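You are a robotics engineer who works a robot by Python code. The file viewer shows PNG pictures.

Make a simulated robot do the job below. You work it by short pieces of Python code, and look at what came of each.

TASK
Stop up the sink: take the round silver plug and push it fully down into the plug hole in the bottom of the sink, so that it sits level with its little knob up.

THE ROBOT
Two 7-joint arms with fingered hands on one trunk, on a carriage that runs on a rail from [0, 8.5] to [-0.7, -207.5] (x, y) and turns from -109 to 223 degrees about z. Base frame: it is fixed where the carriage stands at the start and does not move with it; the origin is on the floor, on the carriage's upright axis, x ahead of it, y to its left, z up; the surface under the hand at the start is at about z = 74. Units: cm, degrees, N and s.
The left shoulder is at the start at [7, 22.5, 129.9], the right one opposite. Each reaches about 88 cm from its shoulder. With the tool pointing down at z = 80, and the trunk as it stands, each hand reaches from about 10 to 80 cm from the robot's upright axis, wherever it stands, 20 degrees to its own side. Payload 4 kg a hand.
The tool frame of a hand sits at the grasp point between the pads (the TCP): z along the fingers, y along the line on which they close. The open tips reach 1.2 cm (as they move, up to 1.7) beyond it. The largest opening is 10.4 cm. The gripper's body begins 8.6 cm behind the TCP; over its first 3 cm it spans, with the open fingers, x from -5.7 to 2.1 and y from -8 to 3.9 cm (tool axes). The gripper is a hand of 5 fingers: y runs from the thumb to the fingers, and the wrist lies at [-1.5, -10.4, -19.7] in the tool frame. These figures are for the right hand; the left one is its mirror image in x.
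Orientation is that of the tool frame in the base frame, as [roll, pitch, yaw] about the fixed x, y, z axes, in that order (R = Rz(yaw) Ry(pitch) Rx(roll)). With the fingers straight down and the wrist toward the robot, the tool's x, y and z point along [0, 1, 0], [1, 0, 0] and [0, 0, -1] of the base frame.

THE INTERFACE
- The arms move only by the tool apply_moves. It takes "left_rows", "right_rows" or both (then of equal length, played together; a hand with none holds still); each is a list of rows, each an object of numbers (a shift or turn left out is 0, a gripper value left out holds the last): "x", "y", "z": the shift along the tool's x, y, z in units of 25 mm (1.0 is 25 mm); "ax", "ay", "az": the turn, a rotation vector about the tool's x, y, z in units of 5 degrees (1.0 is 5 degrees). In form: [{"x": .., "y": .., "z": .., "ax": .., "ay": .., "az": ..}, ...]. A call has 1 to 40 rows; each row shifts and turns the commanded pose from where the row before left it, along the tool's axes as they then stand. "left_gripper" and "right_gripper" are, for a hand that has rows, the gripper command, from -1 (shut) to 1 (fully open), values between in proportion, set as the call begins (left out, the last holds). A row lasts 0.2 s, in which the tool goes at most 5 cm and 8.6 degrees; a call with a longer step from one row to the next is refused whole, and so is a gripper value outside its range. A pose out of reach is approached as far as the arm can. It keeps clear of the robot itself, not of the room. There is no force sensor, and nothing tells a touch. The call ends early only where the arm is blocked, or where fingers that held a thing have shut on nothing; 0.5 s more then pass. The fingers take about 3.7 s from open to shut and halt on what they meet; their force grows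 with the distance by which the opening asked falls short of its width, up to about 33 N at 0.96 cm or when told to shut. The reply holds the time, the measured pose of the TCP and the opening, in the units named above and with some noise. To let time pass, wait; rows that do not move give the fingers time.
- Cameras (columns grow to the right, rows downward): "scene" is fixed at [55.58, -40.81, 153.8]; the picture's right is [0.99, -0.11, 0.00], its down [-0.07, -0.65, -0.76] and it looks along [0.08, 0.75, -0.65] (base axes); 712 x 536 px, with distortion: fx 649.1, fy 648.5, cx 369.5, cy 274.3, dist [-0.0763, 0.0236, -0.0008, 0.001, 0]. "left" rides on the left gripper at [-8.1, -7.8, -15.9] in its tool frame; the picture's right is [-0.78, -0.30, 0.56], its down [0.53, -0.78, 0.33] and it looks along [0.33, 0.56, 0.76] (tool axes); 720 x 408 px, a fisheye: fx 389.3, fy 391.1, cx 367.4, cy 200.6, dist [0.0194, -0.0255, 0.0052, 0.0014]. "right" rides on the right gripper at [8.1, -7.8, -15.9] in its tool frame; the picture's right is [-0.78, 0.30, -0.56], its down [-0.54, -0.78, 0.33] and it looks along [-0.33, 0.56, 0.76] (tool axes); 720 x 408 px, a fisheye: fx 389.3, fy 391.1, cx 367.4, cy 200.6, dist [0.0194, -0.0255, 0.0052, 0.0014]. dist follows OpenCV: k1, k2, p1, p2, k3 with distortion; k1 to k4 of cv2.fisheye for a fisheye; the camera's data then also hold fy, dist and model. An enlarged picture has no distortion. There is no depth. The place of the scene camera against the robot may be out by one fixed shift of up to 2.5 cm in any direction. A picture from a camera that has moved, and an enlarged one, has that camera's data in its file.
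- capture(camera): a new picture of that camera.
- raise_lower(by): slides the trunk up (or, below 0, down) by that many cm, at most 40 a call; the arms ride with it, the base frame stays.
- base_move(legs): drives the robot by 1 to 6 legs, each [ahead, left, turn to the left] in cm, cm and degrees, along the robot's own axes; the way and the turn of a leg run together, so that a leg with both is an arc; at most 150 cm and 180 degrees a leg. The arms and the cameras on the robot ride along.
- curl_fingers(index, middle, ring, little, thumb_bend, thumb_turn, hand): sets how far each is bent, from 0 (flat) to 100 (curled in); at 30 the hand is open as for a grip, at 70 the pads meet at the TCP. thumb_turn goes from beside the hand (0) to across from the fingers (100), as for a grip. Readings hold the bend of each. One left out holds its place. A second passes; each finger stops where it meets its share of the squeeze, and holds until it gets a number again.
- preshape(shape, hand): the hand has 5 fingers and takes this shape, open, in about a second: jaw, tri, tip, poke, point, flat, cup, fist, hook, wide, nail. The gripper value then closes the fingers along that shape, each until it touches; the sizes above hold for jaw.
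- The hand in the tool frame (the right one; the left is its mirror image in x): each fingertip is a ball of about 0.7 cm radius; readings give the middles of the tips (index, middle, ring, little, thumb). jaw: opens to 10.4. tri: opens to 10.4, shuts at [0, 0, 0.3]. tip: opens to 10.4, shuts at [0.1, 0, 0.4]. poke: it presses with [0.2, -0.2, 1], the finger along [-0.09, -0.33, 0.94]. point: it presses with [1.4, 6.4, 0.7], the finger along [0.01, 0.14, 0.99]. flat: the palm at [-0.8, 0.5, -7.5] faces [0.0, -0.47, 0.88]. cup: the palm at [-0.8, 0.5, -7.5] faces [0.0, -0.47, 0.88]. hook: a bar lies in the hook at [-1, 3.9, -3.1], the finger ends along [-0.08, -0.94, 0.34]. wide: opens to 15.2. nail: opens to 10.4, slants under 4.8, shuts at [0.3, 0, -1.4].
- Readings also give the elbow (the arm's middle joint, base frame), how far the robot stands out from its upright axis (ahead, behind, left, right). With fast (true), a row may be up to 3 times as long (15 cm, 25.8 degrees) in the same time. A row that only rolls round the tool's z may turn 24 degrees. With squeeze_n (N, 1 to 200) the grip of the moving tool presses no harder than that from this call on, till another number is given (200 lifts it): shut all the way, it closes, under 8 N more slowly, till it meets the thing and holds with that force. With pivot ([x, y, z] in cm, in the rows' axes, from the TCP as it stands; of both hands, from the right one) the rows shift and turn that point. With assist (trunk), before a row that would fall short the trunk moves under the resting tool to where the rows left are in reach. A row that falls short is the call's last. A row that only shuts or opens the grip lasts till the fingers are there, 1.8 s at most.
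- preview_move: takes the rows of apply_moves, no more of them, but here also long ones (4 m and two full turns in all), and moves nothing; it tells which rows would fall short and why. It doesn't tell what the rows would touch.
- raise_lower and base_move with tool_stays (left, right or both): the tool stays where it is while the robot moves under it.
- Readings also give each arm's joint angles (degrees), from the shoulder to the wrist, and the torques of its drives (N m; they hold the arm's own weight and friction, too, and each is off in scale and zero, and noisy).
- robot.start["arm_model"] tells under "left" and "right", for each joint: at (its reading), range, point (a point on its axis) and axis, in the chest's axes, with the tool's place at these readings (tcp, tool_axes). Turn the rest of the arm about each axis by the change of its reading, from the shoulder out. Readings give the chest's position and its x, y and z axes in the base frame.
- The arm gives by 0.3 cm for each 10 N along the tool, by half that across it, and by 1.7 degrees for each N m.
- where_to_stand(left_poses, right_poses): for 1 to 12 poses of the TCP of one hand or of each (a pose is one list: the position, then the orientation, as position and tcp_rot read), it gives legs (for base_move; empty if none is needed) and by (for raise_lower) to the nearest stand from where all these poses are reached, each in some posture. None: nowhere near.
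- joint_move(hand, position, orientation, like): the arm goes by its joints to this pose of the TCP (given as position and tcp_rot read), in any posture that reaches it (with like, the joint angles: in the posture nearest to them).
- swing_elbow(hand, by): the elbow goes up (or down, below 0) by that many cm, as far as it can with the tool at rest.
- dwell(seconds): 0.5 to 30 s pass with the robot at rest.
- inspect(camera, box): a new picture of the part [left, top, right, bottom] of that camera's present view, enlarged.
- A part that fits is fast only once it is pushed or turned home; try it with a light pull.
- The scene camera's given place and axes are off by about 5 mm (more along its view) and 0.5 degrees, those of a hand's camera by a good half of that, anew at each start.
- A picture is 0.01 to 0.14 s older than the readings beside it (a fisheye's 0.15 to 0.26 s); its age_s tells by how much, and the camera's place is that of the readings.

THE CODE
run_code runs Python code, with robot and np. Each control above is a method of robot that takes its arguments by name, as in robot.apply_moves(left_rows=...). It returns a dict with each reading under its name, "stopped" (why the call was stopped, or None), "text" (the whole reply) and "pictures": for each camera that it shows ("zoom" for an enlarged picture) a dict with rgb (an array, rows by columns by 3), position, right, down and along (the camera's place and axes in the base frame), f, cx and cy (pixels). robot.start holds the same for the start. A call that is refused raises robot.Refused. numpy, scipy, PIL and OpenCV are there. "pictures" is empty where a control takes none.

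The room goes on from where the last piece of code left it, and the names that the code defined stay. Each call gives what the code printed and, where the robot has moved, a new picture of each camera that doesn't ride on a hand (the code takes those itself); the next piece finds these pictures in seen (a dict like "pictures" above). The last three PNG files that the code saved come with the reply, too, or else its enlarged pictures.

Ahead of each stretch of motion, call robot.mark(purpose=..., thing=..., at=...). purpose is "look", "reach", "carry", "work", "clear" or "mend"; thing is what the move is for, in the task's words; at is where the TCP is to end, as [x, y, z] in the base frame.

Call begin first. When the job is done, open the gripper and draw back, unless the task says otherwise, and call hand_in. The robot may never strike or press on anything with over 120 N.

Request:
begin()

```text
The code runs in /workdir/runs/start0.
time_s: 0.0
left_position: [46.98, 38.71, 107.64]
left_tcp_rot: [179.9, 0.0, 90.0]
left_finger_gap: 10.36
left_shape: jaw
left_bend: [30.0, 30.0, 30.0, 30.0, 30.0, 97.0]
left_fingertips: [[-0.7, 5.78, 0.27], [1.12, 5.95, 0.42], [2.81, 6.03, -0.04], [4.24, 5.74, -1.94], [0.07, -5.87, 0.21]]
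left_joint angles: [13.3, 34.8, 18.0, 124.1, 39.8, -103.8, 6.5]
left_joint torques: [8.67, 8.33, 3.27, 4.3, 0.02, 0.83, -0.13]
left_elbow: [15.23, 42.56, 103.65]
right_position: [57.34, -11.86, 114.86]
right_tcp_rot: [179.9, 0.1, 90.1]
right_finger_gap: 10.37
right_shape: jaw
right_bend: [30.0, 30.0, 30.0, 30.0, 30.0, 97.0]
right_fingertips: [[0.57, 5.77, 0.33], [-1.07, 5.98, 0.42], [-2.8, 5.82, -0.01], [-4.36, 5.7, -1.9], [-0.04, -5.93, 0.22]]
right_joint angles: [69.9, 33.5, -56.6, 110.2, 45.9, -99.2, 58.7]
right_joint torques: [16.05, 0.58, 5.38, 2.12, -0.73, 0.6, 0.18]
right_elbow: [35.0, -40.21, 120.92]
trunk travel left (down, up): [-79.4, 14.6]
robot x, y, heading: [0.11, 0.31, 0.2]
stands out: [64.8, 22.8, 49.5, 229.6]
chest position: [0.01, -0.07, 129.98]
chest axes: [[1.0, 0.0, 0.0], [0.0, 1.0, 0.0], [0.0, 0.0, 1.0]]
at 0 s; pictures: scene
```

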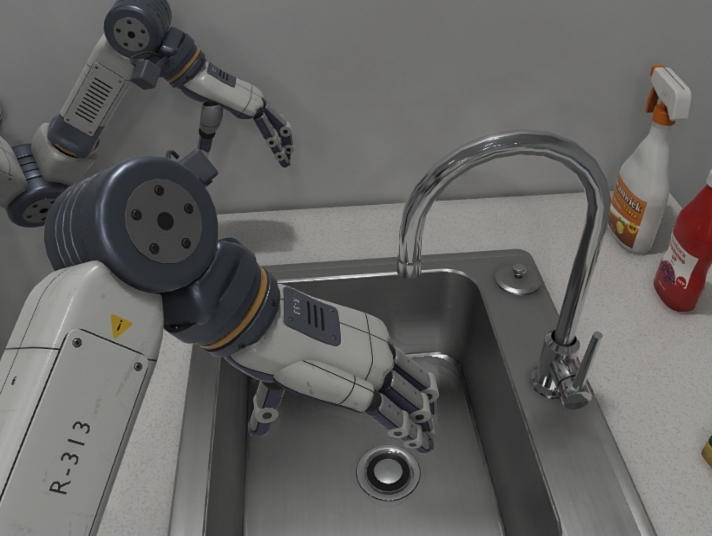

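```python
from PIL import Image
import cv2
print({k:(v if k not in('pictures','arm_model','text') else None) for k,v in robot.start.items()})
print(robot.start['arm_model'])
def sv(p,n): Image.fromarray(p['rgb']).save(n)
def meta(p): return {k:v for k,v in p.items() if k!='rgb'}
r=robot.inspect(camera='scene',box=[470,240,570,315]); zp=r['pictures']['zoom']; sv(zp,'a.png'); print(meta(zp))
r=robot.capture(camera='right'); pr0=r['pictures']['right']; sv(pr0,'b.png'); print(meta(pr0))
r=robot.capture(camera='left'); pl0=r['pictures']['left']; sv(pl0,'c.png'); print(meta(pl0))
print(meta(robot.start['pictures']['scene']))
```

```text
{'stopped': None, 'text': None, 'time_s': 0.0, 'left_position': [46.98, 38.71, 107.64], 'left_tcp_rot': [179.9, 0.0, 90.0], 'left_finger_gap': 10.36, 'left_shape': 'jaw', 'left_bend': [30.0, 30.0, 30.0, 30.0, 30.0, 97.0], 'left_fingertips': [[-0.7, 5.78, 0.27], [1.12, 5.95, 0.42], [2.81, 6.03, -0.04], [4.24, 5.74, -1.94], [0.07, -5.87, 0.21]], 'left_joint angles': [13.3, 34.8, 18.0, 124.1, 39.8, -103.8, 6.5], 'left_joint torques': [8.67, 8.33, 3.27, 4.3, 0.02, 0.83, -0.13], 'left_elbow': [15.23, 42.56, 103.65], 'right_position': [57.34, -11.86, 114.86], 'right_tcp_rot': [179.9, 0.1, 90.1], 'right_finger_gap': 10.37, 'right_shape': 'jaw', 'right_bend': [30.0, 30.0, 30.0, 30.0, 30.0, 97.0], 'right_fingertips': [[0.57, 5.77, 0.33], [-1.07, 5.98, 0.42], [-2.8, 5.82, -0.01], [-4.36, 5.7, -1.9], [-0.04, -5.93, 0.22]], 'right_joint angles': [69.9, 33.5, -56.6, 110.2, 45.9, -99.2, 58.7], 'right_joint torques': [16.05, 0.58, 5.38, 2.12, -0.73, 0.6, 0.18], 'right_elbow': [35.0, -40.21, 120.92], 'trunk travel left (down, up)': [-79.4, 14.6], 'robot x, y, heading': [0.11, 0.31, 0.2], 'stands out': [64.8, 22.8, 49.5, 229.6], 'chest position': [0.01, -0.07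, 129.98], 'chest axes': [[1.0, 0.0, 0.0], [0.0, 1.0, 0.0], [0.0, 0.0, 1.0]], 'pictures': None, 'arm_model': None}
{'left': {'at': [13.35, 34.79, 18.01, 124.08, 39.77, -103.84, 6.47], 'range': [[-66.0, 170.0], [-23.0, 147.0], [-147.0, 147.0], [2.0, 144.0], [-164.0, 164.0], [-115.0, 115.0], [-172.0, 172.0]], 'point': [[7.0, 15.5, 0.0], [7.0, 22.5, 0.0], [8.93, 28.32, -8.15], [15.21, 42.41, -26.38], [22.93, 42.52, -19.37], [36.56, 40.14, -2.57], [39.87, 40.14, -6.97]], 'axis': [[0.0, -1.0, 0.0], [0.973, 0.0, 0.2308], [-0.1896, -0.5706, 0.799], [0.4262, -0.781, -0.4566], [-0.6264, 0.1094, -0.7718], [-0.0899, -0.9936, -0.0679], [-0.6019, -0.0001, 0.7986]], 'slides': [False, False, False, False, False, False, False], 'tcp': [47.01, 38.64, -22.3], 'tool_axes': [[0.0, 1.0, 0.0001], [1.0, 0.0, 0.0001], [0.0001, 0.0001, -1.0]]}, 'right': {'at': [69.93, 33.52, -56.58, 110.22, 45.93, -99.19, 58.72], 'range': [[-66.0, 170.0], [-23.0, 147.0], [-147.0, 147.0], [2.0, 144.0], [-164.0, 164.0], [-115.0, 115.0], [-172.0, 172.0]], 'point': [[7.0, -15.5, 0.0], [7.0, -22.5, 0.0], [14.98, -28.13, -2.92], [34.87, -39.89, -9.01], [39.97, -31.8, -4.83], [46.78, -13.44, 4.65], [50.09, -13.44, 0.26]], 'axis': [[0.0, -1.0, 0.0], [-0.3431, 0.0, -0.9393], [0.7831, -0.5523, -0.286], [0.0007, -0.4591, 0.8884], [0.313, 0.8438, 0.4359], [0.6828, -0.5189, 0.5143], [0.6017, 0.0001, -0.7987]], 'slides': [False, False, False, False, False, False, False], 'tcp': [57.22, -11.94, -15.07], 'tool_axes': [[-0.0003, 1.0, -0.0001], [1.0, 0.0003, -0.0002], [-0.0002, -0.0001, -1.0]]}}
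{'position': array([ 55.58, -40.81, 153.8 ]), 'right': array([ 0.9941, -0.1088,  0.    ]), 'down': array([-0.0712, -0.6504, -0.7562]), 'along': array([ 0.0823,  0.7517, -0.6543]), 'f': 4566.0, 'cx': -707.8, 'cy': 246.4, 'age_s': 0.097}
{'position': array([ 49.34,  -3.82, 130.79]), 'right': array([ 0.2971, -0.7758,  0.5567]), 'down': array([-0.7758, -0.5361, -0.3328]), 'along': array([ 0.5566, -0.333 , -0.7611]), 'f': 389.3, 'cx': 367.4, 'cy': 200.6, 'fy': 391.1, 'dist': array([ 0.0194, -0.0255,  0.0052,  0.0014]), 'model': 'fisheye', 'age_s': 0.244}
{'position': array([ 39.45,  30.69, 123.66]), 'right': array([-0.297 , -0.7761, -0.5562]), 'down': array([-0.7767,  0.5352, -0.3321]), 'along': array([ 0.5554,  0.3335, -0.7618]), 'f': 389.3, 'cx': 367.4, 'cy': 200.6, 'fy': 391.1, 'dist': array([ 0.0194, -0.0255,  0.0052,  0.0014]), 'model': 'fisheye', 'age_s': 0.238}
{'position': array([ 55.58, -40.81, 153.8 ]), 'right': array([ 0.9941, -0.1088,  0.    ]), 'down': array([-0.0712, -0.6504, -0.7562]), 'along': array([ 0.0823,  0.7517, -0.6543]), 'f': 649.1, 'cx': 369.5, 'cy': 274.3, 'fy': 648.5, 'dist': array([-0.0763,  0.0236, -0.0008,  0.001 ,  0.    ]), 'model': 'radial', 'age_s': 0.097}
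at 0 s; pictures: a.png, b.png, c.png
```

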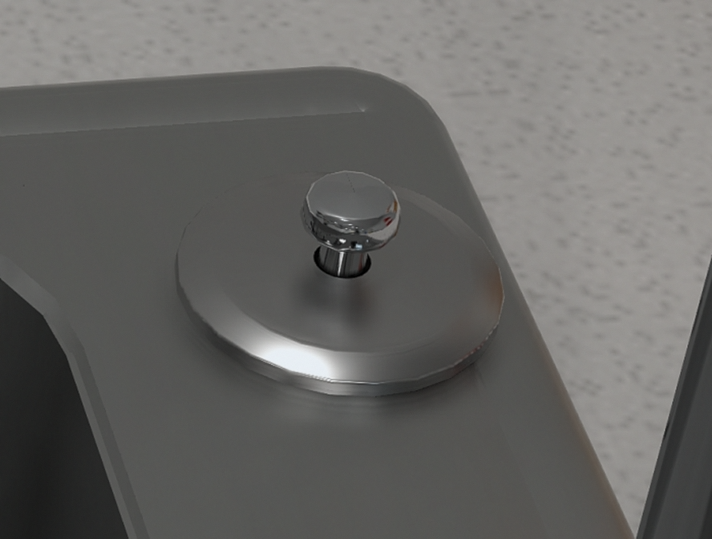

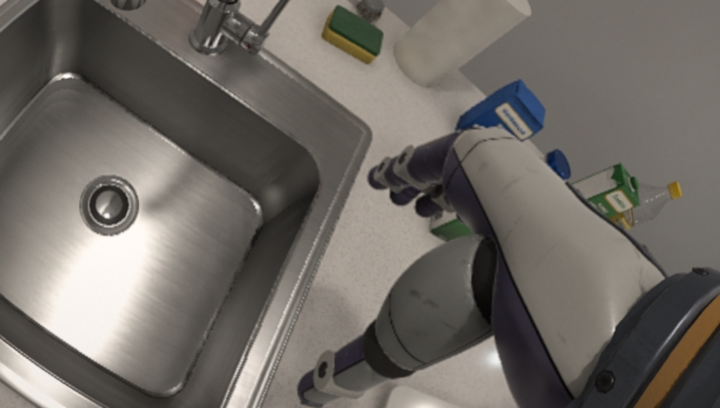

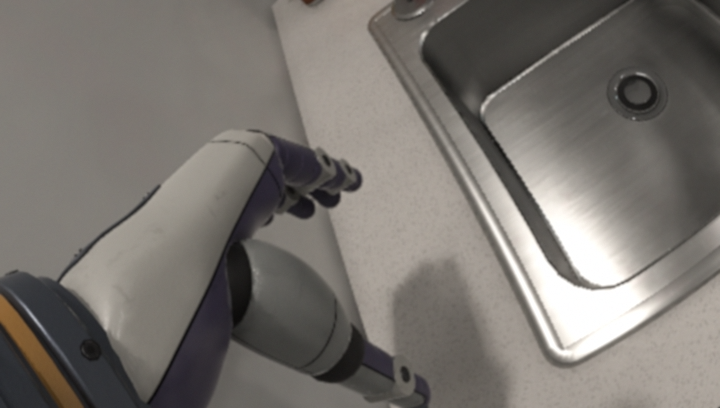

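```python
r=robot.inspect(camera='scene',box=[340,435,440,510]); zh_s=r['pictures']['zoom']; sv(zh_s,'a.png'); print(meta(zh_s))
r=robot.inspect(camera='right',box=[50,170,170,238]); zh_r=r['pictures']['zoom']; sv(zh_r,'b.png'); print(meta(zh_r))
r=robot.inspect(camera='left',box=[578,60,698,128]); zh_l=r['pictures']['zoom']; sv(zh_l,'c.png'); print(meta(zh_l))
```

```text
{'position': array([ 55.58, -40.81, 153.8 ]), 'right': array([ 0.9941, -0.1088,  0.    ]), 'down': array([-0.0712, -0.6504, -0.7562]), 'along': array([ 0.0823,  0.7517, -0.6543]), 'f': 4549.8, 'cx': 211.2, 'cy': -1133.8, 'age_s': 0.097}
{'position': array([ 49.34,  -3.82, 130.79]), 'right': array([ 0.2971, -0.7758,  0.5567]), 'down': array([-0.7758, -0.5361, -0.3328]), 'along': array([ 0.5566, -0.333 , -0.7611]), 'f': 1419.9, 'cx': 1505.2, 'cy': 343.7, 'age_s': 0.244}
{'position': array([ 39.45,  30.69, 123.66]), 'right': array([-0.297 , -0.7761, -0.5562]), 'down': array([-0.7767,  0.5352, -0.3321]), 'along': array([ 0.5554,  0.3335, -0.7618]), 'f': 1192.0, 'cx': -722.2, 'cy': 789.1, 'age_s': 0.238}
at 0 s; pictures: a.png, b.png, c.png
```

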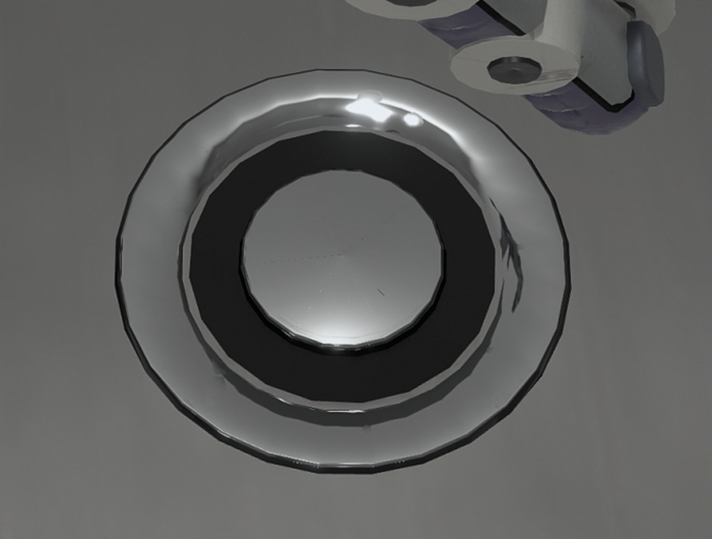

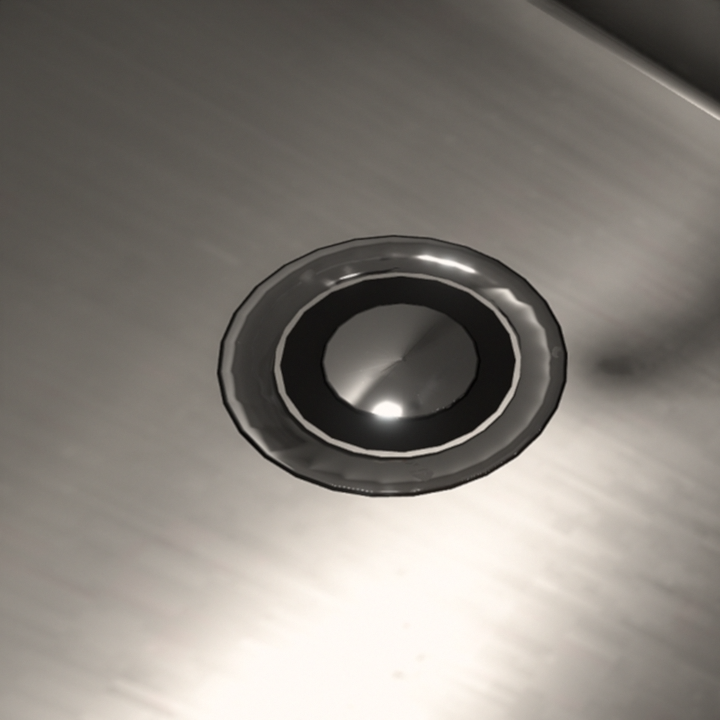

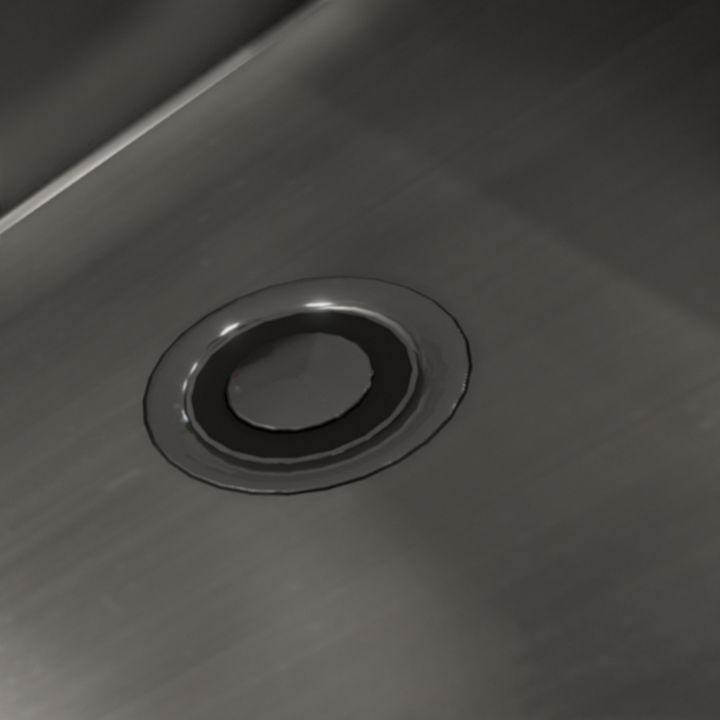

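```python
from scipy.spatial.transform import Rotation as Rot
from scipy.optimize import least_squares
def ray(p,u,v):
    f=p['f'];fy=p.get('fy',f)
    K=np.array([[f,0,p['cx']],[0,fy,p['cy']],[0,0,1.]])
    pt=np.array([[[u,v]]],float)
    if p.get('model')=='fisheye': x,y=cv2.fisheye.undistortPoints(pt,K,np.array(p['dist'],float))[0,0]
    elif p.get('model')=='radial': x,y=cv2.undistortPoints(pt,K,np.array(p['dist'],float))[0,0]
    else: x,y=(u-p['cx'])/f,(v-p['cy'])/fy
    d=x*np.array(p['right'])+y*np.array(p['down'])+np.array(p['along'])
    return np.array(p['position'],float),d/np.linalg.norm(d)
def proj(p,P):
    P=np.atleast_2d(np.array(P,float))-p['position']
    c=np.stack([P@p['right'],P@p['down'],P@p['along']],1)
    f=p['f'];fy=p.get('fy',f)
    K=np.array([[f,0,p['cx']],[0,fy,p['cy']],[0,0,1.]])
    if p.get('model')=='fisheye': return cv2.fisheye.projectPoints(c[None],np.zeros(3),np.zeros(3),K,np.array(p['dist'],float))[0][0]
    if p.get('model')=='radial': return cv2.projectPoints(c,np.zeros(3),np.zeros(3),K,np.array(p['dist'],float))[0][:,0]
    return np.stack([f*c[:,0]/c[:,2]+p['cx'],fy*c[:,1]/c[:,2]+p['cy']],1)
def tri(rs):
    A=np.zeros((3,3));b=np.zeros(3)
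    for o,d in rs:
        M=np.eye(3)-np.outer(d,d);A+=M;b+=M@o
    X=np.linalg.solve(A,b)
    return X,[float(np.linalg.norm(np.cross(X-o,d))) for o,d in rs]
def onz(p,u,v,z):
    o,d=ray(p,u,v);return o+d*(z-o[2])/d[2]
np.set_printoptions(precision=2,suppress=True)
rs=[ray(zh_s,343,270),ray(zh_r,393,366),ray(zh_l,307,385)]
print(tri(rs),tri(rs[1:]))
ps0=robot.start['pictures']['scene']
print('plug',tri([ray(zp,342,263),ray(pl0,412,3)]))
for z in (73,74,75,76): print(z,onz(zp,342,263,z),onz(zp,177,270,z),onz(zp,505,295,z))
r=robot.inspect(camera='left',box=[365,0,465,56]); zp_l=r['pictures']['zoom']; sv(zp_l,'a.png'); print(meta(zp_l))
r=robot.inspect(camera='scene',box=[380,110,712,440]); z2=r['pictures']['zoom']; sv(z2,'b.png'); print(meta(z2))
```

```text
(array([63.73,  8.32, 74.7 ]), [0.3213355374335719, 0.30773487531138105, 0.10260896187436873]) (array([63.68,  8.46, 75.17]), [0.08340389249573636, 0.08340389249572756])
plug (array([85.05, 27.63, 92.12]), [0.35539114824702406, 0.35539114824702])
73 [93.78 48.26 73.  ] [89.29 48.47 73.  ] [97.74 46.52 73.  ]
74 [93.3  47.16 74.  ] [88.87 47.36 74.  ] [97.22 45.44 74.  ]
75 [92.83 46.06 75.  ] [88.45 46.26 75.  ] [96.7  44.36 75.  ]
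76 [92.36 44.96 76.  ] [88.03 45.15 76.  ] [96.17 43.28 76.  ]
{'position': array([ 39.45,  30.69, 123.66]), 'right': array([-0.3 , -0.78, -0.56]), 'down': array([-0.78,  0.54, -0.33]), 'along': array([ 0.56,  0.33, -0.76]), 'f': 2506.4, 'cx': 16.7, 'cy': 1563.6, 'age_s': 0.238}
{'position': array([ 55.58, -40.81, 153.8 ]), 'right': array([ 0.99, -0.11,  0.  ]), 'down': array([-0.07, -0.65, -0.76]), 'along': array([ 0.08,  0.75, -0.65]), 'f': 1034.2, 'cx': 96.8, 'cy': 267.7, 'age_s': 0.097}
at 0 s; pictures: a.png, b.png
```

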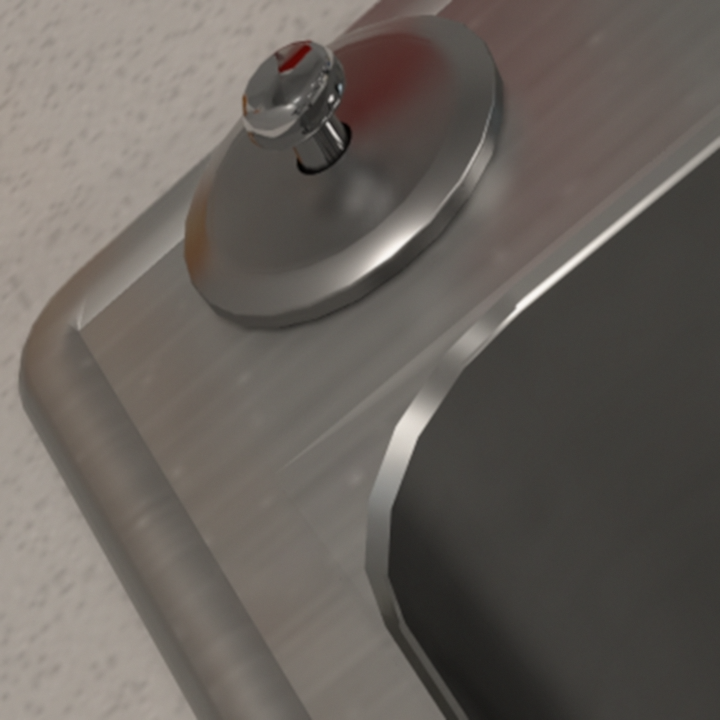

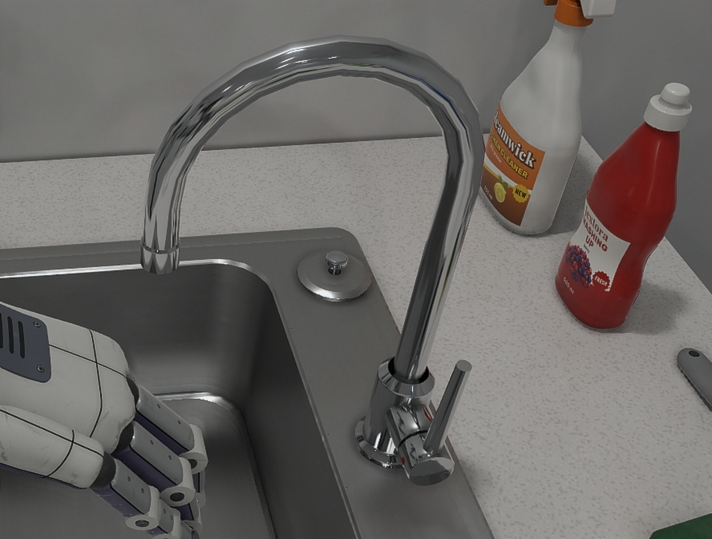

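```python
print('stem base',tri([ray(zp,342,262),ray(zp_l,323,146)]))
print('knob top',tri([ray(zp,350,195),ray(zp_l,283,85)]))
Pb=tri([ray(zp,342,262),ray(zp_l,323,146)])[0]
d=np.dot(Pb-zp['position'],zp['along']); print(d, 'cm/px',d/zp['f'])
for z in (91.2,91.6,92):
    print(z,[onz(zp,u,v,z)[:2] for u,v in[(177,270),(505,295),(350,385),(330,170)]])
print('knob',[onz(zp,u,v,93.3)[:2] for u,v in[(301,215),(404,215)]])
print('stem',[onz(zp,u,v,92.3)[:2] for u,v in[(320,258),(366,258)]])
# basin
for n,(u,v) in dict(farL=(222,290),farmid=(350,272),farR=(470,275),rightedge=(520,400),rightnear=(560,530),leftedge=(215,400),leftnear=(205,530),tapbase=(553,385),bottle1=(637,245),bottle2=(678,300),wall=(400,203),wall2=(580,192)).items():
    print(n,onz(ps0,u,v,91))
for n,(u,v) in dict(a=(322,175),b=(230,390),c=(100,15),tap=(208,40),d=(0,325)).items(): print('R',n,onz(pr0,u,v,91))
for n,(u,v) in dict(a=(425,50),b=(555,280),c=(720,218),wall=(272,5),wall2=(355,330)).items(): print('L',n,onz(pl0,u,v,91))
for n,(u,v) in dict(a=(62,75),b=(262,215),c=(175,395)).items(): print('Rfloor',n,onz(pr0,u,v,75.5))
def ony(p,u,v,y):
    o,d=ray(p,u,v);return o+d*(y-o[1])/d[1]
for y in (6,8.5,11):
  print(y,[ony(ps0,u,v,y) for u,v in [(409,275),(409,225),(450,165),(520,140),(590,175),(598,220),(565,340),(598,335)]])
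```

```text
stem base (array([85.  , 27.39, 92.57]), [0.5378679540807496, 0.5378679540807423])
knob top (array([84.89, 27.47, 94.24]), [0.47070912655454955, 0.47070912655453506])
93.74987235824106 cm/px 0.020532166526114993
91.2 [array([81.69, 28.36]), array([88.24, 26.85]), array([84.27, 24.52]), array([85.77, 31.18])]
91.6 [array([81.53, 27.91]), array([88.03, 26.42]), array([84.09, 24.1 ]), array([85.58, 30.72])]
92 [array([81.36, 27.47]), array([87.83, 25.98]), array([83.91, 23.68]), array([85.38, 30.26])]
knob [array([83.77, 27.43]), array([85.86, 27.2 ])]
stem [array([84.25, 27.19]), array([85.19, 27.09])]
farL [41.91 30.2  91.  ]
farmid [60.66 32.17 91.  ]
farR [78.24 29.56 91.  ]
rightedge [79.1   6.13 91.  ]
rightnear [ 78.55 -10.78  91.  ]
leftedge [42.25 10.14 91.  ]
leftnear [42.28 -6.8  91.  ]
tapbase [83.85  7.92 91.  ]
bottle1 [106.23  33.76  91.  ]
bottle2 [106.85  20.89  91.  ]
wall [70.63 49.16 91.  ]
wall2 [102.47  49.21  91.  ]
R a [ 77.67 -14.04  91.  ]
R b [ 49.74 -14.63  91.  ]
R c [78.44 22.65 91.  ]
R tap [85.18  8.69 91.  ]
R d [43.4   8.46 91.  ]
L a [77.22 30.42 91.  ]
L b [45.96 31.91 91.  ]
L c [42.29 17.11 91.  ]
L wall [121.53  49.68  91.  ]
L wall2 [50.83 51.36 91.  ]
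Rfloor a [75.98 28.68 75.5 ]
Rfloor b [ 75.85 -12.05  75.5 ]
Rfloor c [ 45.87 -12.1   75.5 ]
6 [array([ 64.56,   6.  , 112.6 ]), array([ 64.31,   6.  , 118.64]), array([ 67.61,   6.  , 124.74]), array([ 73.45,   6.  , 126.82]), array([ 80.51,   6.  , 122.92]), array([ 82.48,   6.  , 117.81]), array([ 82.6,   6. , 101.3]), array([ 86.38,   6.  , 101.65])]
8.5 [array([ 65.03,   8.5 , 110.4 ]), array([ 64.78,   8.5 , 116.76]), array([ 68.25,   8.5 , 123.19]), array([ 74.41,   8.5 , 125.38]), array([ 81.85,   8.5 , 121.27]), array([ 83.91,   8.5 , 115.88]), array([84.04,  8.5 , 98.5 ]), array([88.02,  8.5 , 98.87])]
11 [array([ 65.51,  11.  , 108.2 ]), array([ 65.25,  11.  , 114.88]), array([ 68.89,  11.  , 121.63]), array([ 75.36,  11.  , 123.94]), array([ 83.18,  11.  , 119.63]), array([ 85.35,  11.  , 113.96]), array([85.48, 11.  , 95.7 ]), array([89.67, 11.  , 96.08])]
at 0 s; pictures: none, as the robot has not moved
```

```python
r=robot.inspect(camera='right',box=[80,0,300,124]); z3=r['pictures']['zoom']; sv(z3,'a.png'); print(meta(z3))
r=robot.inspect(camera='scene',box=[495,255,545,293]); zp2=r['pictures']['zoom']; sv(zp2,'b.png'); print(meta(zp2))
r=robot.inspect(camera='scene',box=[100,0,330,180]); z4=r['pictures']['zoom']; sv(z4,'c.png'); print(meta(z4))
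```

```text
{'position': array([ 49.34,  -3.82, 130.79]), 'right': array([ 0.3 , -0.78,  0.56]), 'down': array([-0.78, -0.54, -0.33]), 'along': array([ 0.56, -0.33, -0.76]), 'f': 846.0, 'cx': 869.6, 'cy': 746.7, 'age_s': 0.244}
{'position': array([ 55.58, -40.81, 153.8 ]), 'right': array([ 0.99, -0.11,  0.  ]), 'down': array([-0.07, -0.65, -0.76]), 'along': array([ 0.08,  0.75, -0.65]), 'f': 9140.9, 'cx': -1771.8, 'cy': 273.0, 'age_s': 0.097}
{'position': array([ 55.58, -40.81, 153.8 ]), 'right': array([ 0.99, -0.11,  0.  ]), 'down': array([-0.07, -0.65, -0.76]), 'along': array([ 0.08,  0.75, -0.65]), 'f': 1870.7, 'cx': 811.6, 'cy': 811.2, 'age_s': 0.097}
at 0 s; pictures: a.png, b.png, c.png
```

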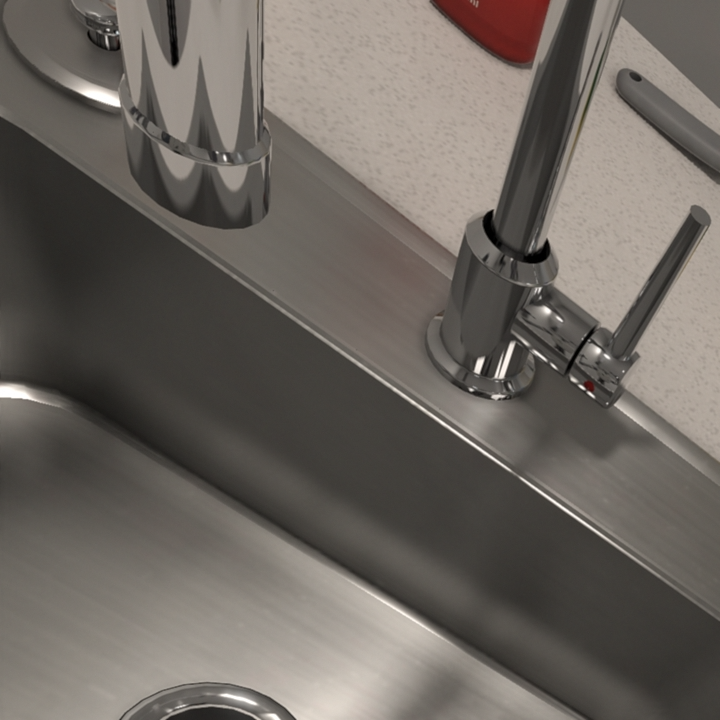

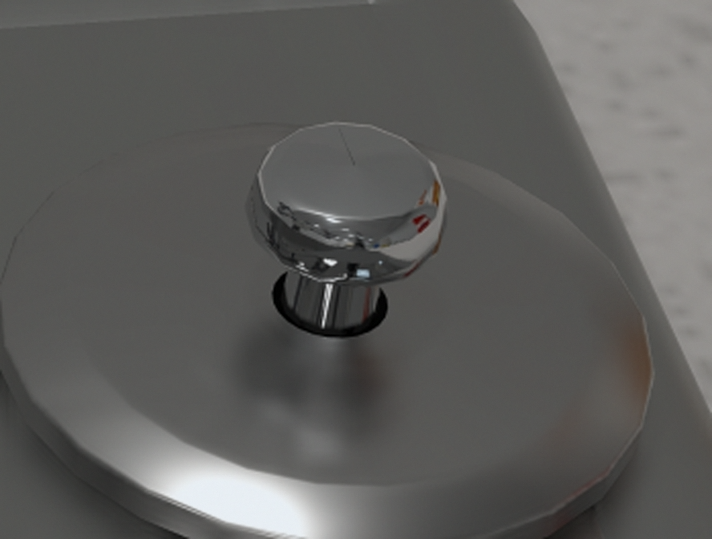

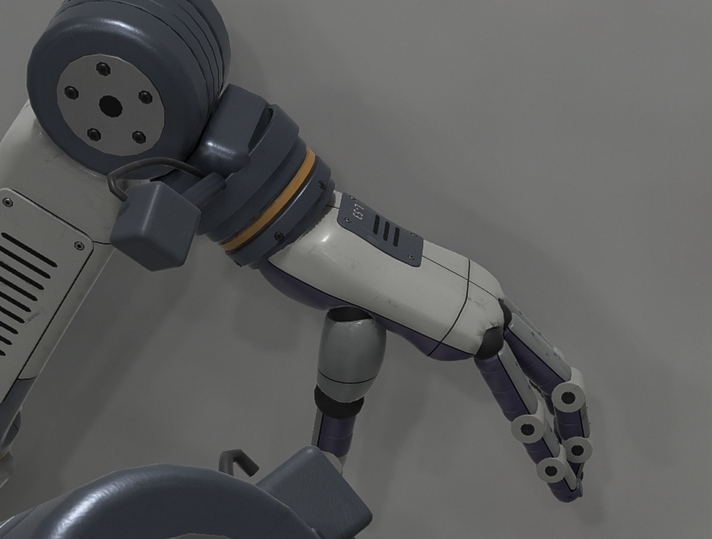

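```python
print('stem base 3',tri([ray(zp,342,262),ray(zp_l,323,146),ray(z3,107,37)]),tri([ray(zp_l,323,146),ray(z3,107,37)]))
print('rim corner',tri([ray(zp,365,110),ray(zp_l,80,322)]))
print('spout',tri([ray(z2,160,264),ray(z3,198,180)]))
for n,(u,v) in dict(roll=(420,62),sponge=(350,45),greenbox=(450,235),white=(420,400),white2=(495,358),blue=(470,135)).items(): print('R',n,onz(pr0,u,v,91))
for n,(u,v) in dict(front1=(95,536),front2=(150,400),front3=(215,214)).items(): print(n,onz(ps0,u,v,91))
for yaw in (90,100,110,80,70):
    print(yaw, robot.where_to_stand(left_poses=[[85,27.5,94.5,180,0,yaw],[85,27.5,101,180,0,yaw],[63.7,8.4,77,180,0,yaw]])['text'])
print(robot.preview_move(left_rows=[dict(x=-11.2/2.5,y=38/2.5,z=7/2.5)]))
```

```text
stem base 3 (array([85.12, 27.4 , 92.75]), [0.7373903613737802, 0.34944186019147533, 0.41232599967183725]) (array([85.54, 27.62, 92.84]), [0.04079948352601987, 0.04079948352598829])
rim corner (array([87.19, 32.98, 91.84]), [0.49255637998250423, 0.49255637998251134])
spout (array([ 65.13,   8.12, 111.76]), [0.5143771064047811, 0.5143771064047854])
R roll [112.51 -21.18  91.  ]
R sponge [102.66  -8.22  91.  ]
R greenbox [ 82.04 -36.35  91.  ]
R white [ 56.97 -38.27  91.  ]
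R white2 [ 67.39 -51.5   91.  ]
R blue [104.96 -36.34  91.  ]
front1 [30.97 -6.46 91.  ]
front2 [34.29 10.92 91.  ]
front3 [39.55 49.41 91.  ]
90 legs: [[0.03, 8.49, 0.0], [0.0, 0.0, -60.0]]
by: -10.0
100 legs: [[0.03, 8.49, 0.0], [0.0, 0.0, -60.0]]
by: -10.0
110 legs: [[0.03, 8.49, 0.0], [0.0, 0.0, -60.0]]
by: -10.0
80 legs: [[0.03, 8.49, 0.0], [0.0, 0.0, -60.0]]
by: -10.0
70 legs: [[0.03, 8.49, 0.0], [0.0, 0.0, -60.0]]
by: -10.0
{'stopped': None, 'text': 'left hand would fall short: row 1 (row 1: the arm is stretched; short by 2.6 cm and 0.0 degrees; no clear posture reaches the last pose from here; with assist the robot looks for a place from which the rows are in reach)\nleft fingertips at the last pose, as now bent (base frame): [[90.8, 26.8, 100.3], [90.9, 28.5, 100.2], [91.0, 30.2, 100.6], [90.7, 31.7, 102.5], [79.1, 27.4, 100.4]]', 'left hand would fall short': 'row 1 (row 1: the arm is stretched; short by 2.6 cm and 0.0 degrees; no clear posture reaches the last pose from here; with assist the robot looks for a place from which the rows are in reach)', 'left fingertips at the last pose, as now bent (base frame)': [[90.8, 26.8, 100.3], [90.9, 28.5, 100.2], [91.0, 30.2, 100.6], [90.7, 31.7, 102.5], [79.1, 27.4, 100.4]], 'pictures': {}}
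at 0 s; pictures: scene
```

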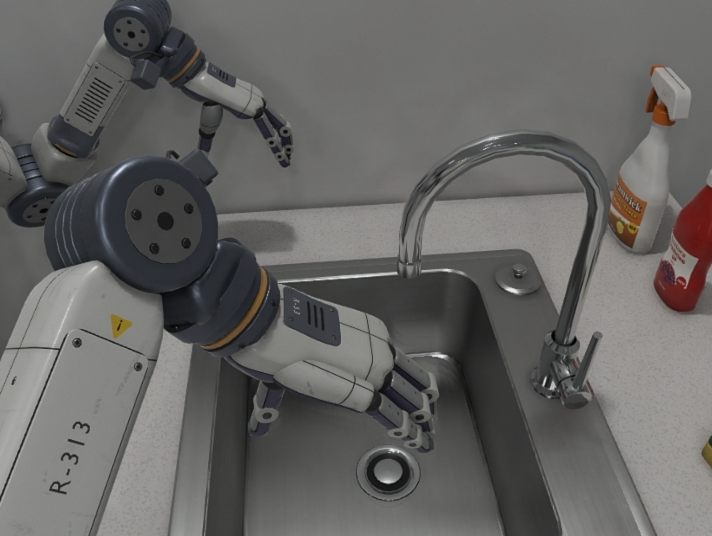

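```python
r=robot.inspect(camera='right',box=[280,170,560,408]); z5=r['pictures']['zoom']; sv(z5,'a.png'); print(meta(z5))
r=robot.inspect(camera='left',box=[300,100,720,408]); z6=r['pictures']['zoom']; sv(z6,'b.png'); print(meta(z6))
AM=robot.start['arm_model']
def fk(q,side='left',chest=np.array([0,0,129.98]),head=0):
    m=AM[side];T=np.eye(4);pts=[]
    for i in range(7):
        p=np.array(m['point'][i]);a=np.array(m['axis'][i]);a=a/np.linalg.norm(a)
        pts.append(T[:3,:3]@p+T[:3,3])
        R=Rot.from_rotvec(a*np.radians(q[i]-m['at'][i])).as_matrix()
        Ti=np.eye(4);Ti[:3,:3]=R;Ti[:3,3]=p-R@p;T=T@Ti
    tcp=T[:3,:3]@m['tcp']+T[:3,3];Rt=T[:3,:3]@np.array(m['tool_axes']).T
    C=Rot.from_euler('z',head,degrees=True).as_matrix()
    return C@tcp+chest,C@Rt,np.array(pts)@C.T+chest
def RM(e): return Rot.from_euler('xyz',e,degrees=True).as_matrix()
def ik(P,R,q0,head=0,cz=129.98,w=0.002):
    rg=np.array(AM['left']['range'])
    def f(q):
        p,Rq,_=fk(q,chest=np.array([0,0,cz]),head=head)
        return np.r_[p-P,Rot.from_matrix(Rq@R.T).as_rotvec()*30,w*(q-q0)]
    s=least_squares(f,np.clip(q0,rg[:,0]+.1,rg[:,1]-.1),bounds=(rg[:,0],rg[:,1]))
    return s.x,np.linalg.norm(s.fun[:6]),fk(s.x,chest=np.array([0,0,cz]),head=head)[2]
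for head in(-20,-25,-30,-35):
  for yaw in (90,):
    q=np.array(AM['left']['at'])
    for P in ([70,26,105],[85.3,27.5,101],[85.3,27.5,94.5],[75,25,98],[64,20,95],[63.7,8.4,84],[63.7,8.4,77]):
        q,e,pts=ik(np.array(P),RM([180,0,yaw]),q,head)
        print(head,yaw,P,q.round(0),round(e,2),'elbow',pts[3].round(0),'wrist',pts[5].round(0))
```

```text
{'position': array([ 49.34,  -3.82, 130.79]), 'right': array([ 0.3 , -0.78,  0.56]), 'down': array([-0.78, -0.54, -0.33]), 'along': array([ 0.56, -0.33, -0.76]), 'f': 844.2, 'cx': 212.6, 'cy': 123.9, 'age_s': 0.244}
{'position': array([ 39.45,  30.69, 123.66]), 'right': array([-0.3 , -0.78, -0.56]), 'down': array([-0.78,  0.54, -0.33]), 'along': array([ 0.56,  0.33, -0.76]), 'f': 424.2, 'cx': 81.6, 'cy': 252.3, 'age_s': 0.238}
-20 90 [70, 26, 105] [ 26.  36.  11.  98.  25. -92.  11.] 0.0 elbow [ 34.  33. 106.] wrist [ 60.  28. 125.]
-20 90 [85.3, 27.5, 101] [ 54.  31.   1.  47.  19. -68.  -3.] 0.0 elbow [ 43.  27. 115.] wrist [ 75.  29. 121.]
-20 90 [85.3, 27.5, 94.5] [ 52.  30.   2.  40.  19. -58.  -4.] 0.0 elbow [ 43.  26. 113.] wrist [ 75.  29. 114.]
-20 90 [75, 25, 98] [ 29.  30.   9.  82.  19. -79.   7.] 0.0 elbow [ 35.  30. 105.] wrist [ 65.  27. 118.]
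-20 90 [64, 20, 95] [ 11.  24.  10. 108.  14. -85.  15.] 0.0 elbow [ 26.  29. 100.] wrist [ 54.  22. 115.]
-20 90 [63.7, 8.4, 84] [ 11.  11.  -3.  94.  -3. -71.  24.] 0.0 elbow [24. 22. 98.] wrist [ 53.  10. 104.]
-20 90 [63.7, 8.4, 77] [ 10.  10.  -3.  83.  -5. -59.  26.] 0.0 elbow [23. 22. 97.] wrist [53. 10. 97.]
-25 90 [70, 26, 105] [ 18.  39.  19. 101.  27. -93.  12.] 0.0 elbow [ 34.  33. 106.] wrist [ 60.  28. 125.]
-25 90 [85.3, 27.5, 101] [ 47.  37.   7.  53.  20. -70.  -2.] 0.0 elbow [ 44.  27. 113.] wrist [ 75.  29. 121.]
-25 90 [85.3, 27.5, 94.5] [ 44.  35.   8.  47.  21. -61.  -4.] 0.0 elbow [ 43.  26. 112.] wrist [ 75.  29. 114.]
-25 90 [75, 25, 98] [ 23.  33.  16.  86.  20. -80.   6.] 0.0 elbow [ 35.  29. 105.] wrist [ 65.  27. 118.]
-25 90 [64, 20, 95] [  5.  24.  19. 111.  15. -86.  14.] 0.0 elbow [ 26.  29. 100.] wrist [ 54.  22. 115.]
-25 90 [63.7, 8.4, 84] [  7.  12.   5.  98.  -2. -71.  23.] 0.0 elbow [24. 21. 97.] wrist [ 53.  10. 104.]
-25 90 [63.7, 8.4, 77] [  5.  10.   4.  87.  -4. -59.  24.] 0.0 elbow [23. 21. 97.] wrist [53. 10. 97.]
-30 90 [70, 26, 105] [ 11.  40.  30. 103.  28. -94.  10.] 0.0 elbow [ 34.  32. 105.] wrist [ 60.  28. 125.]
-30 90 [85.3, 27.5, 101] [ 40.  41.  15.  58.  22. -72.  -3.] 0.0 elbow [ 44.  27. 112.] wrist [ 75.  29. 121.]
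-30 90 [85.3, 27.5, 94.5] [ 37.  39.  15.  52.  22. -64.  -4.] 0.0 elbow [ 43.  26. 110.] wrist [ 75.  29. 114.]
-30 90 [75, 25, 98] [ 17.  34.  26.  89.  21. -82.   5.] 0.0 elbow [ 36.  28. 104.] wrist [ 65.  27. 118.]
-30 90 [64, 20, 95] [  0.  23.  28. 113.  16. -86.  11.] 0.0 elbow [26. 27. 99.] wrist [ 54.  22. 115.]
-30 90 [63.7, 8.4, 84] [  3.  10.  13. 101.  -2. -71.  20.] 0.0 elbow [24. 20. 97.] wrist [ 53.  10. 104.]
-30 90 [63.7, 8.4, 77] [  2.   9.  12.  90.  -4. -59.  21.] 0.0 elbow [23. 20. 97.] wrist [53. 10. 97.]
-35 90 [70, 26, 105] [  5.  39.  40. 105.  28. -95.   8.] 0.0 elbow [ 35.  31. 105.] wrist [ 60.  28. 125.]
-35 90 [85.3, 27.5, 101] [ 33.  45.  24.  61.  23. -74.  -4.] 0.0 elbow [ 44.  26. 111.] wrist [ 75.  29. 121.]
-35 90 [85.3, 27.5, 94.5] [ 30.  42.  24.  56.  23. -65.  -5.] 0.0 elbow [ 43.  26. 109.] wrist [ 75.  29. 114.]
-35 90 [75, 25, 98] [ 11.  34.  35.  91.  22. -83.   2.] 0.0 elbow [ 36.  27. 103.] wrist [ 65.  27. 118.]
-35 90 [64, 20, 95] [ -3.  21.  37. 115.  17. -87.   8.] 0.0 elbow [26. 25. 99.] wrist [ 54.  22. 115.]
-35 90 [63.7, 8.4, 84] [ -0.   8.  21. 104.  -2. -71.  16.] 0.0 elbow [23. 18. 96.] wrist [ 53.  10. 104.]
-35 90 [63.7, 8.4, 77] [ -2.   7.  21.  93.  -3. -59.  17.] 0.0 elbow [22. 18. 96.] wrist [53. 10. 97.]
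at 0 s; pictures: a.png, b.png
```

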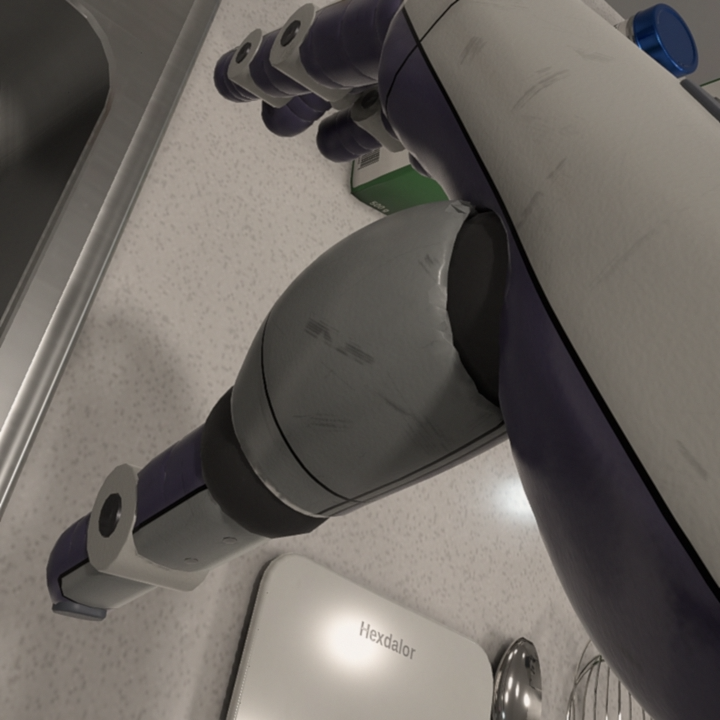

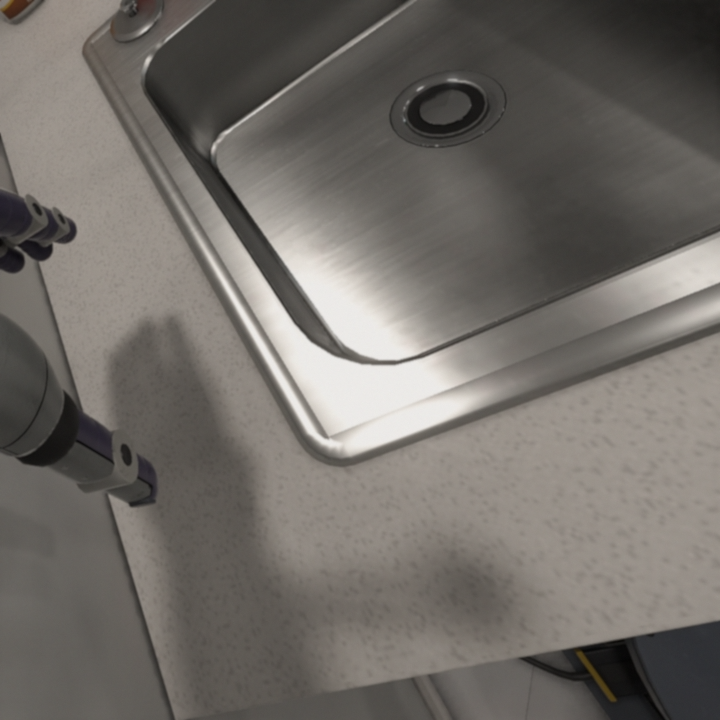

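```python
print('counter front',onz(z6,180,718,91.3),onz(z6,719,622,91.3))
def show(r):
    for k in ('stopped','time_s','left_position','left_tcp_rot','left_finger_gap','left_bend','left_fingertips','left_joint angles','left_joint torques','left_elbow','chest position','robot x, y, heading'):
        print(k,r.get(k))
robot.mark(purpose='reach',thing='round silver plug',at=[85.3,27.5,94.6])
r=robot.base_move(legs=[[0,0,-20]]); show(r)
r=robot.preshape(shape='tri',hand='left'); show(r); last=r
```

```text
counter front [30.01 49.79 91.3 ] [29.71 24.41 91.3 ]
stopped None
time_s 1.6
left_position [57.58, 19.92, 107.58]
left_tcp_rot [-179.9, 0.0, 69.5]
left_finger_gap 10.38
left_bend [30.0, 30.0, 30.0, 30.0, 30.0, 97.0]
left_fingertips [[-0.7, 5.78, 0.27], [1.12, 5.95, 0.42], [2.81, 6.03, -0.04], [4.24, 5.74, -1.94], [0.07, -5.87, 0.21]]
left_joint angles [13.4, 34.8, 18.0, 124.1, 39.8, -103.9, 6.5]
left_joint torques [8.15, 7.86, 3.58, 3.96, 0.12, 0.95, -0.15]
left_elbow [29.25, 34.57, 103.57]
chest position [0.04, 0.11, 129.89]
robot x, y, heading [0.1, 0.01, -20.6]
stopped None
time_s 2.5
left_position [57.57, 19.69, 107.68]
left_tcp_rot [-179.9, 0.0, 69.5]
left_finger_gap 10.21
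left_bend [31.0, 30.0, 94.0, 92.0, 30.0, 97.0]
left_fingertips [[-0.82, 5.75, 0.31], [0.84, 5.88, 0.44], [2.51, -0.69, -5.28], [3.57, -0.89, -5.59], [0.07, -5.87, 0.21]]
left_joint angles [13.3, 34.8, 18.0, 124.1, 39.8, -103.8, 6.5]
left_joint torques [8.46, 8.58, 3.07, 4.25, -0.01, 0.79, -0.15]
left_elbow [29.25, 34.57, 103.57]
chest position [-0.06, -0.07, 129.87]
robot x, y, heading [0.1, 0.01, -20.6]
at 3 s; pictures: scene
```

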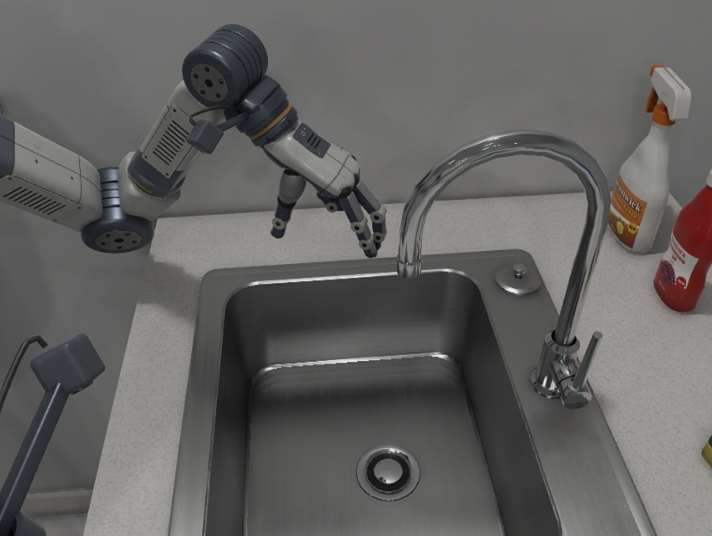

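```python
from scipy.interpolate import CubicSpline
from scipy.spatial.transform import Slerp
def mkrows(P0,R0,Ps,Rs):
    rows=[];P=np.array(P0,float);R=R0
    for p,r_ in zip(Ps,Rs):
        d=R.T@(p-P)/2.5;a=np.degrees(Rot.from_matrix(R.T@r_).as_rotvec())/5
        rows.append(dict(x=float(d[0]),y=float(d[1]),z=float(d[2]),ax=float(a[0]),ay=float(a[1]),az=float(a[2])));P=p;R=r_
    return rows
def bez(C,t):
    C=[np.array(c,float) for c in C]
    while len(C)>1: C=[a*(1-t)+b*t for a,b in zip(C[:-1],C[1:])]
    return C[0]
def path(P0,R0,ctrl,R1,n,ease=True):
    tt=np.linspace(0,1,400);pp=np.array([bez([P0]+list(ctrl),t) for t in tt])
    s=np.r_[0,np.cumsum(np.linalg.norm(np.diff(pp,axis=0),axis=1))+1e-9*tt[1:]]
    u=np.arange(1,n+1)/n
    if ease: u=0.75*(0.5-0.5*np.cos(np.pi*u))+0.25*u
    Ps=np.stack([np.interp(u*s[-1],s,pp[:,k]) for k in range(3)],1)
    Rs=Slerp([0,1],Rot.from_matrix([R0,R1]))(np.clip(u,0,1)).as_matrix()
    return mkrows(P0,R0,Ps,Rs),Ps
r=robot.capture(camera='left'); pl1=r['pictures']['left']; sv(pl1,'a.png'); print(r.keys(), meta(pl1))
cP=np.array([57.57,19.8,107.63]);cR=RM([-179.9,0,69.5])
R90=RM([180,0,90])
rows,Ps=path(cP,cR,[[66,28,106],[82,27.5,104],[85.3,27.5,98.5]],R90,13)
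print(Ps)
print(robot.preview_move(left_rows=rows)['text'])
print(proj(pl1,[[85.3,27.5,93],[63.7,8.4,75]]))
```

```text
dict_keys(['stopped', 'text', 'taken', 'pictures']) {'position': array([ 47.61,  14.9 , 123.55]), 'right': array([-0.55, -0.62, -0.56]), 'down': array([-0.54,  0.77, -0.33]), 'along': array([ 0.64,  0.12, -0.76]), 'f': 389.3, 'cx': 367.4, 'cy': 200.6, 'fy': 391.1, 'dist': array([ 0.02, -0.03,  0.01,  0.  ]), 'model': 'fisheye', 'age_s': 0.255}
[[ 58.26  20.44 107.5 ]
 [ 59.5   21.44 107.27]
 [ 61.33  22.66 106.94]
 [ 63.72  23.91 106.52]
 [ 66.58  25.05 105.99]
 [ 69.75  25.99 105.35]
 [ 73.05  26.67 104.59]
 [ 76.26  27.12 103.71]
 [ 79.2   27.37 102.69]
 [ 81.69  27.48 101.55]
 [ 83.56  27.51 100.36]
 [ 84.74  27.5   99.27]
 [ 85.3   27.5   98.5 ]]
every row is in reach
left fingertips at the last pose, as now bent (base frame): [[91.1, 26.6, 98.3], [91.2, 28.3, 98.2], [84.6, 29.9, 103.9], [84.4, 31.0, 104.2], [79.4, 27.4, 98.3]]
[[277.15 197.38]
 [541.98 219.91]]
at 3 s; pictures: scene, a.png
```

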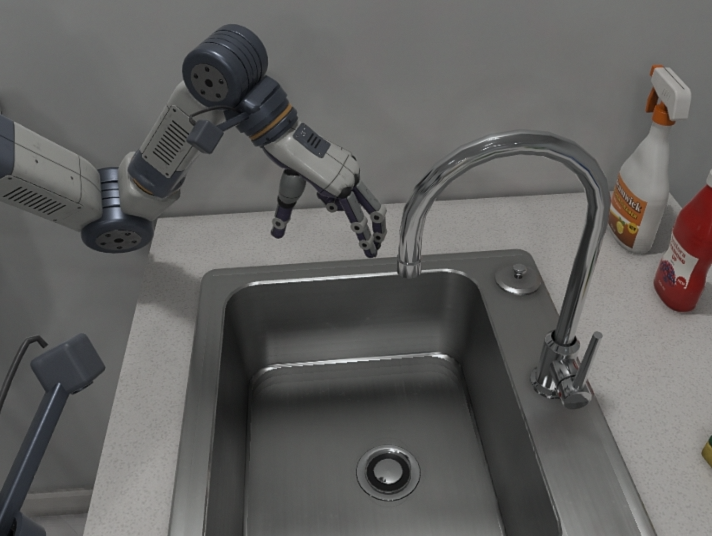

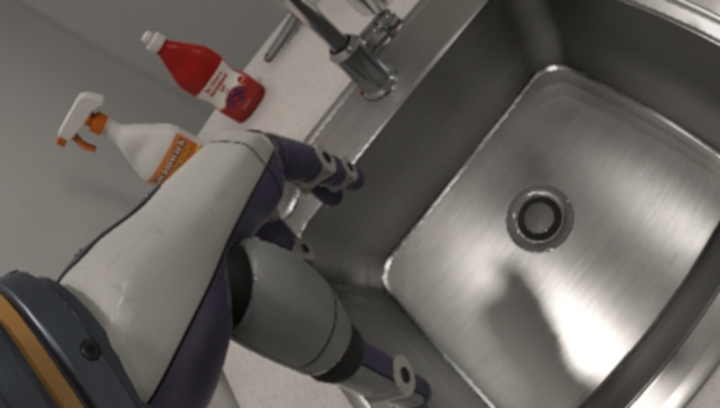

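```python
def zoom(cam,box,n=None):
    p=robot.inspect(camera=cam,box=[int(round(b)) for b in box])['pictures']['zoom']
    if n: sv(p,n)
    return p
zh_l1=zoom('left',[495,173,585,263]); Image.fromarray(zh_l1['rgb']).save('zh_l1.jpg',quality=95)
zh_s1=zoom('scene',[340,435,440,510])
def g(o): return 2*o/10.4-1
robot.mark(purpose='reach',thing='round silver plug',at=[85.3,27.5,98.5])
r=robot.apply_moves(left_rows=rows,left_gripper=g(4.0)); show(r); last=r
cP=Ps[-1].copy();cR=R90
pl2=robot.capture(camera='left')['pictures']['left']; sv(pl2,'a.png'); print(meta(pl2))
zl2=zoom('left',[320,190,520,390],'b.png')
zs2=zoom('scene',[460,205,580,300],'c.png')
```

```text
stopped None
time_s 6.4
left_position [85.34, 27.63, 98.59]
left_tcp_rot [179.8, 0.0, 90.2]
left_finger_gap 4.03
left_bend [55.0, 55.0, 95.0, 96.0, 55.0, 100.0]
left_fingertips [[-0.94, 2.72, 0.48], [0.92, 2.72, 0.34], [2.47, -0.76, -5.64], [3.56, -0.76, -6.18], [0.04, -2.76, 0.29]]
left_joint angles [51.6, 33.4, -2.2, 45.9, 22.9, -63.9, -0.9]
left_joint torques [16.15, 6.83, 1.74, 7.14, 0.04, 0.81, -0.06]
left_elbow [43.16, 27.78, 113.88]
chest position [0.01, -0.05, 130.08]
robot x, y, heading [0.1, 0.01, -20.6]
{'position': array([ 77.65,  19.5 , 114.5 ]), 'right': array([-0.29, -0.78, -0.56]), 'down': array([-0.78,  0.53, -0.34]), 'along': array([ 0.56,  0.34, -0.76]), 'f': 389.3, 'cx': 367.4, 'cy': 200.6, 'fy': 391.1, 'dist': array([ 0.02, -0.03,  0.01,  0.  ]), 'model': 'fisheye', 'age_s': 0.238}
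at 6 s; pictures: scene, a.png, b.png, c.png
```

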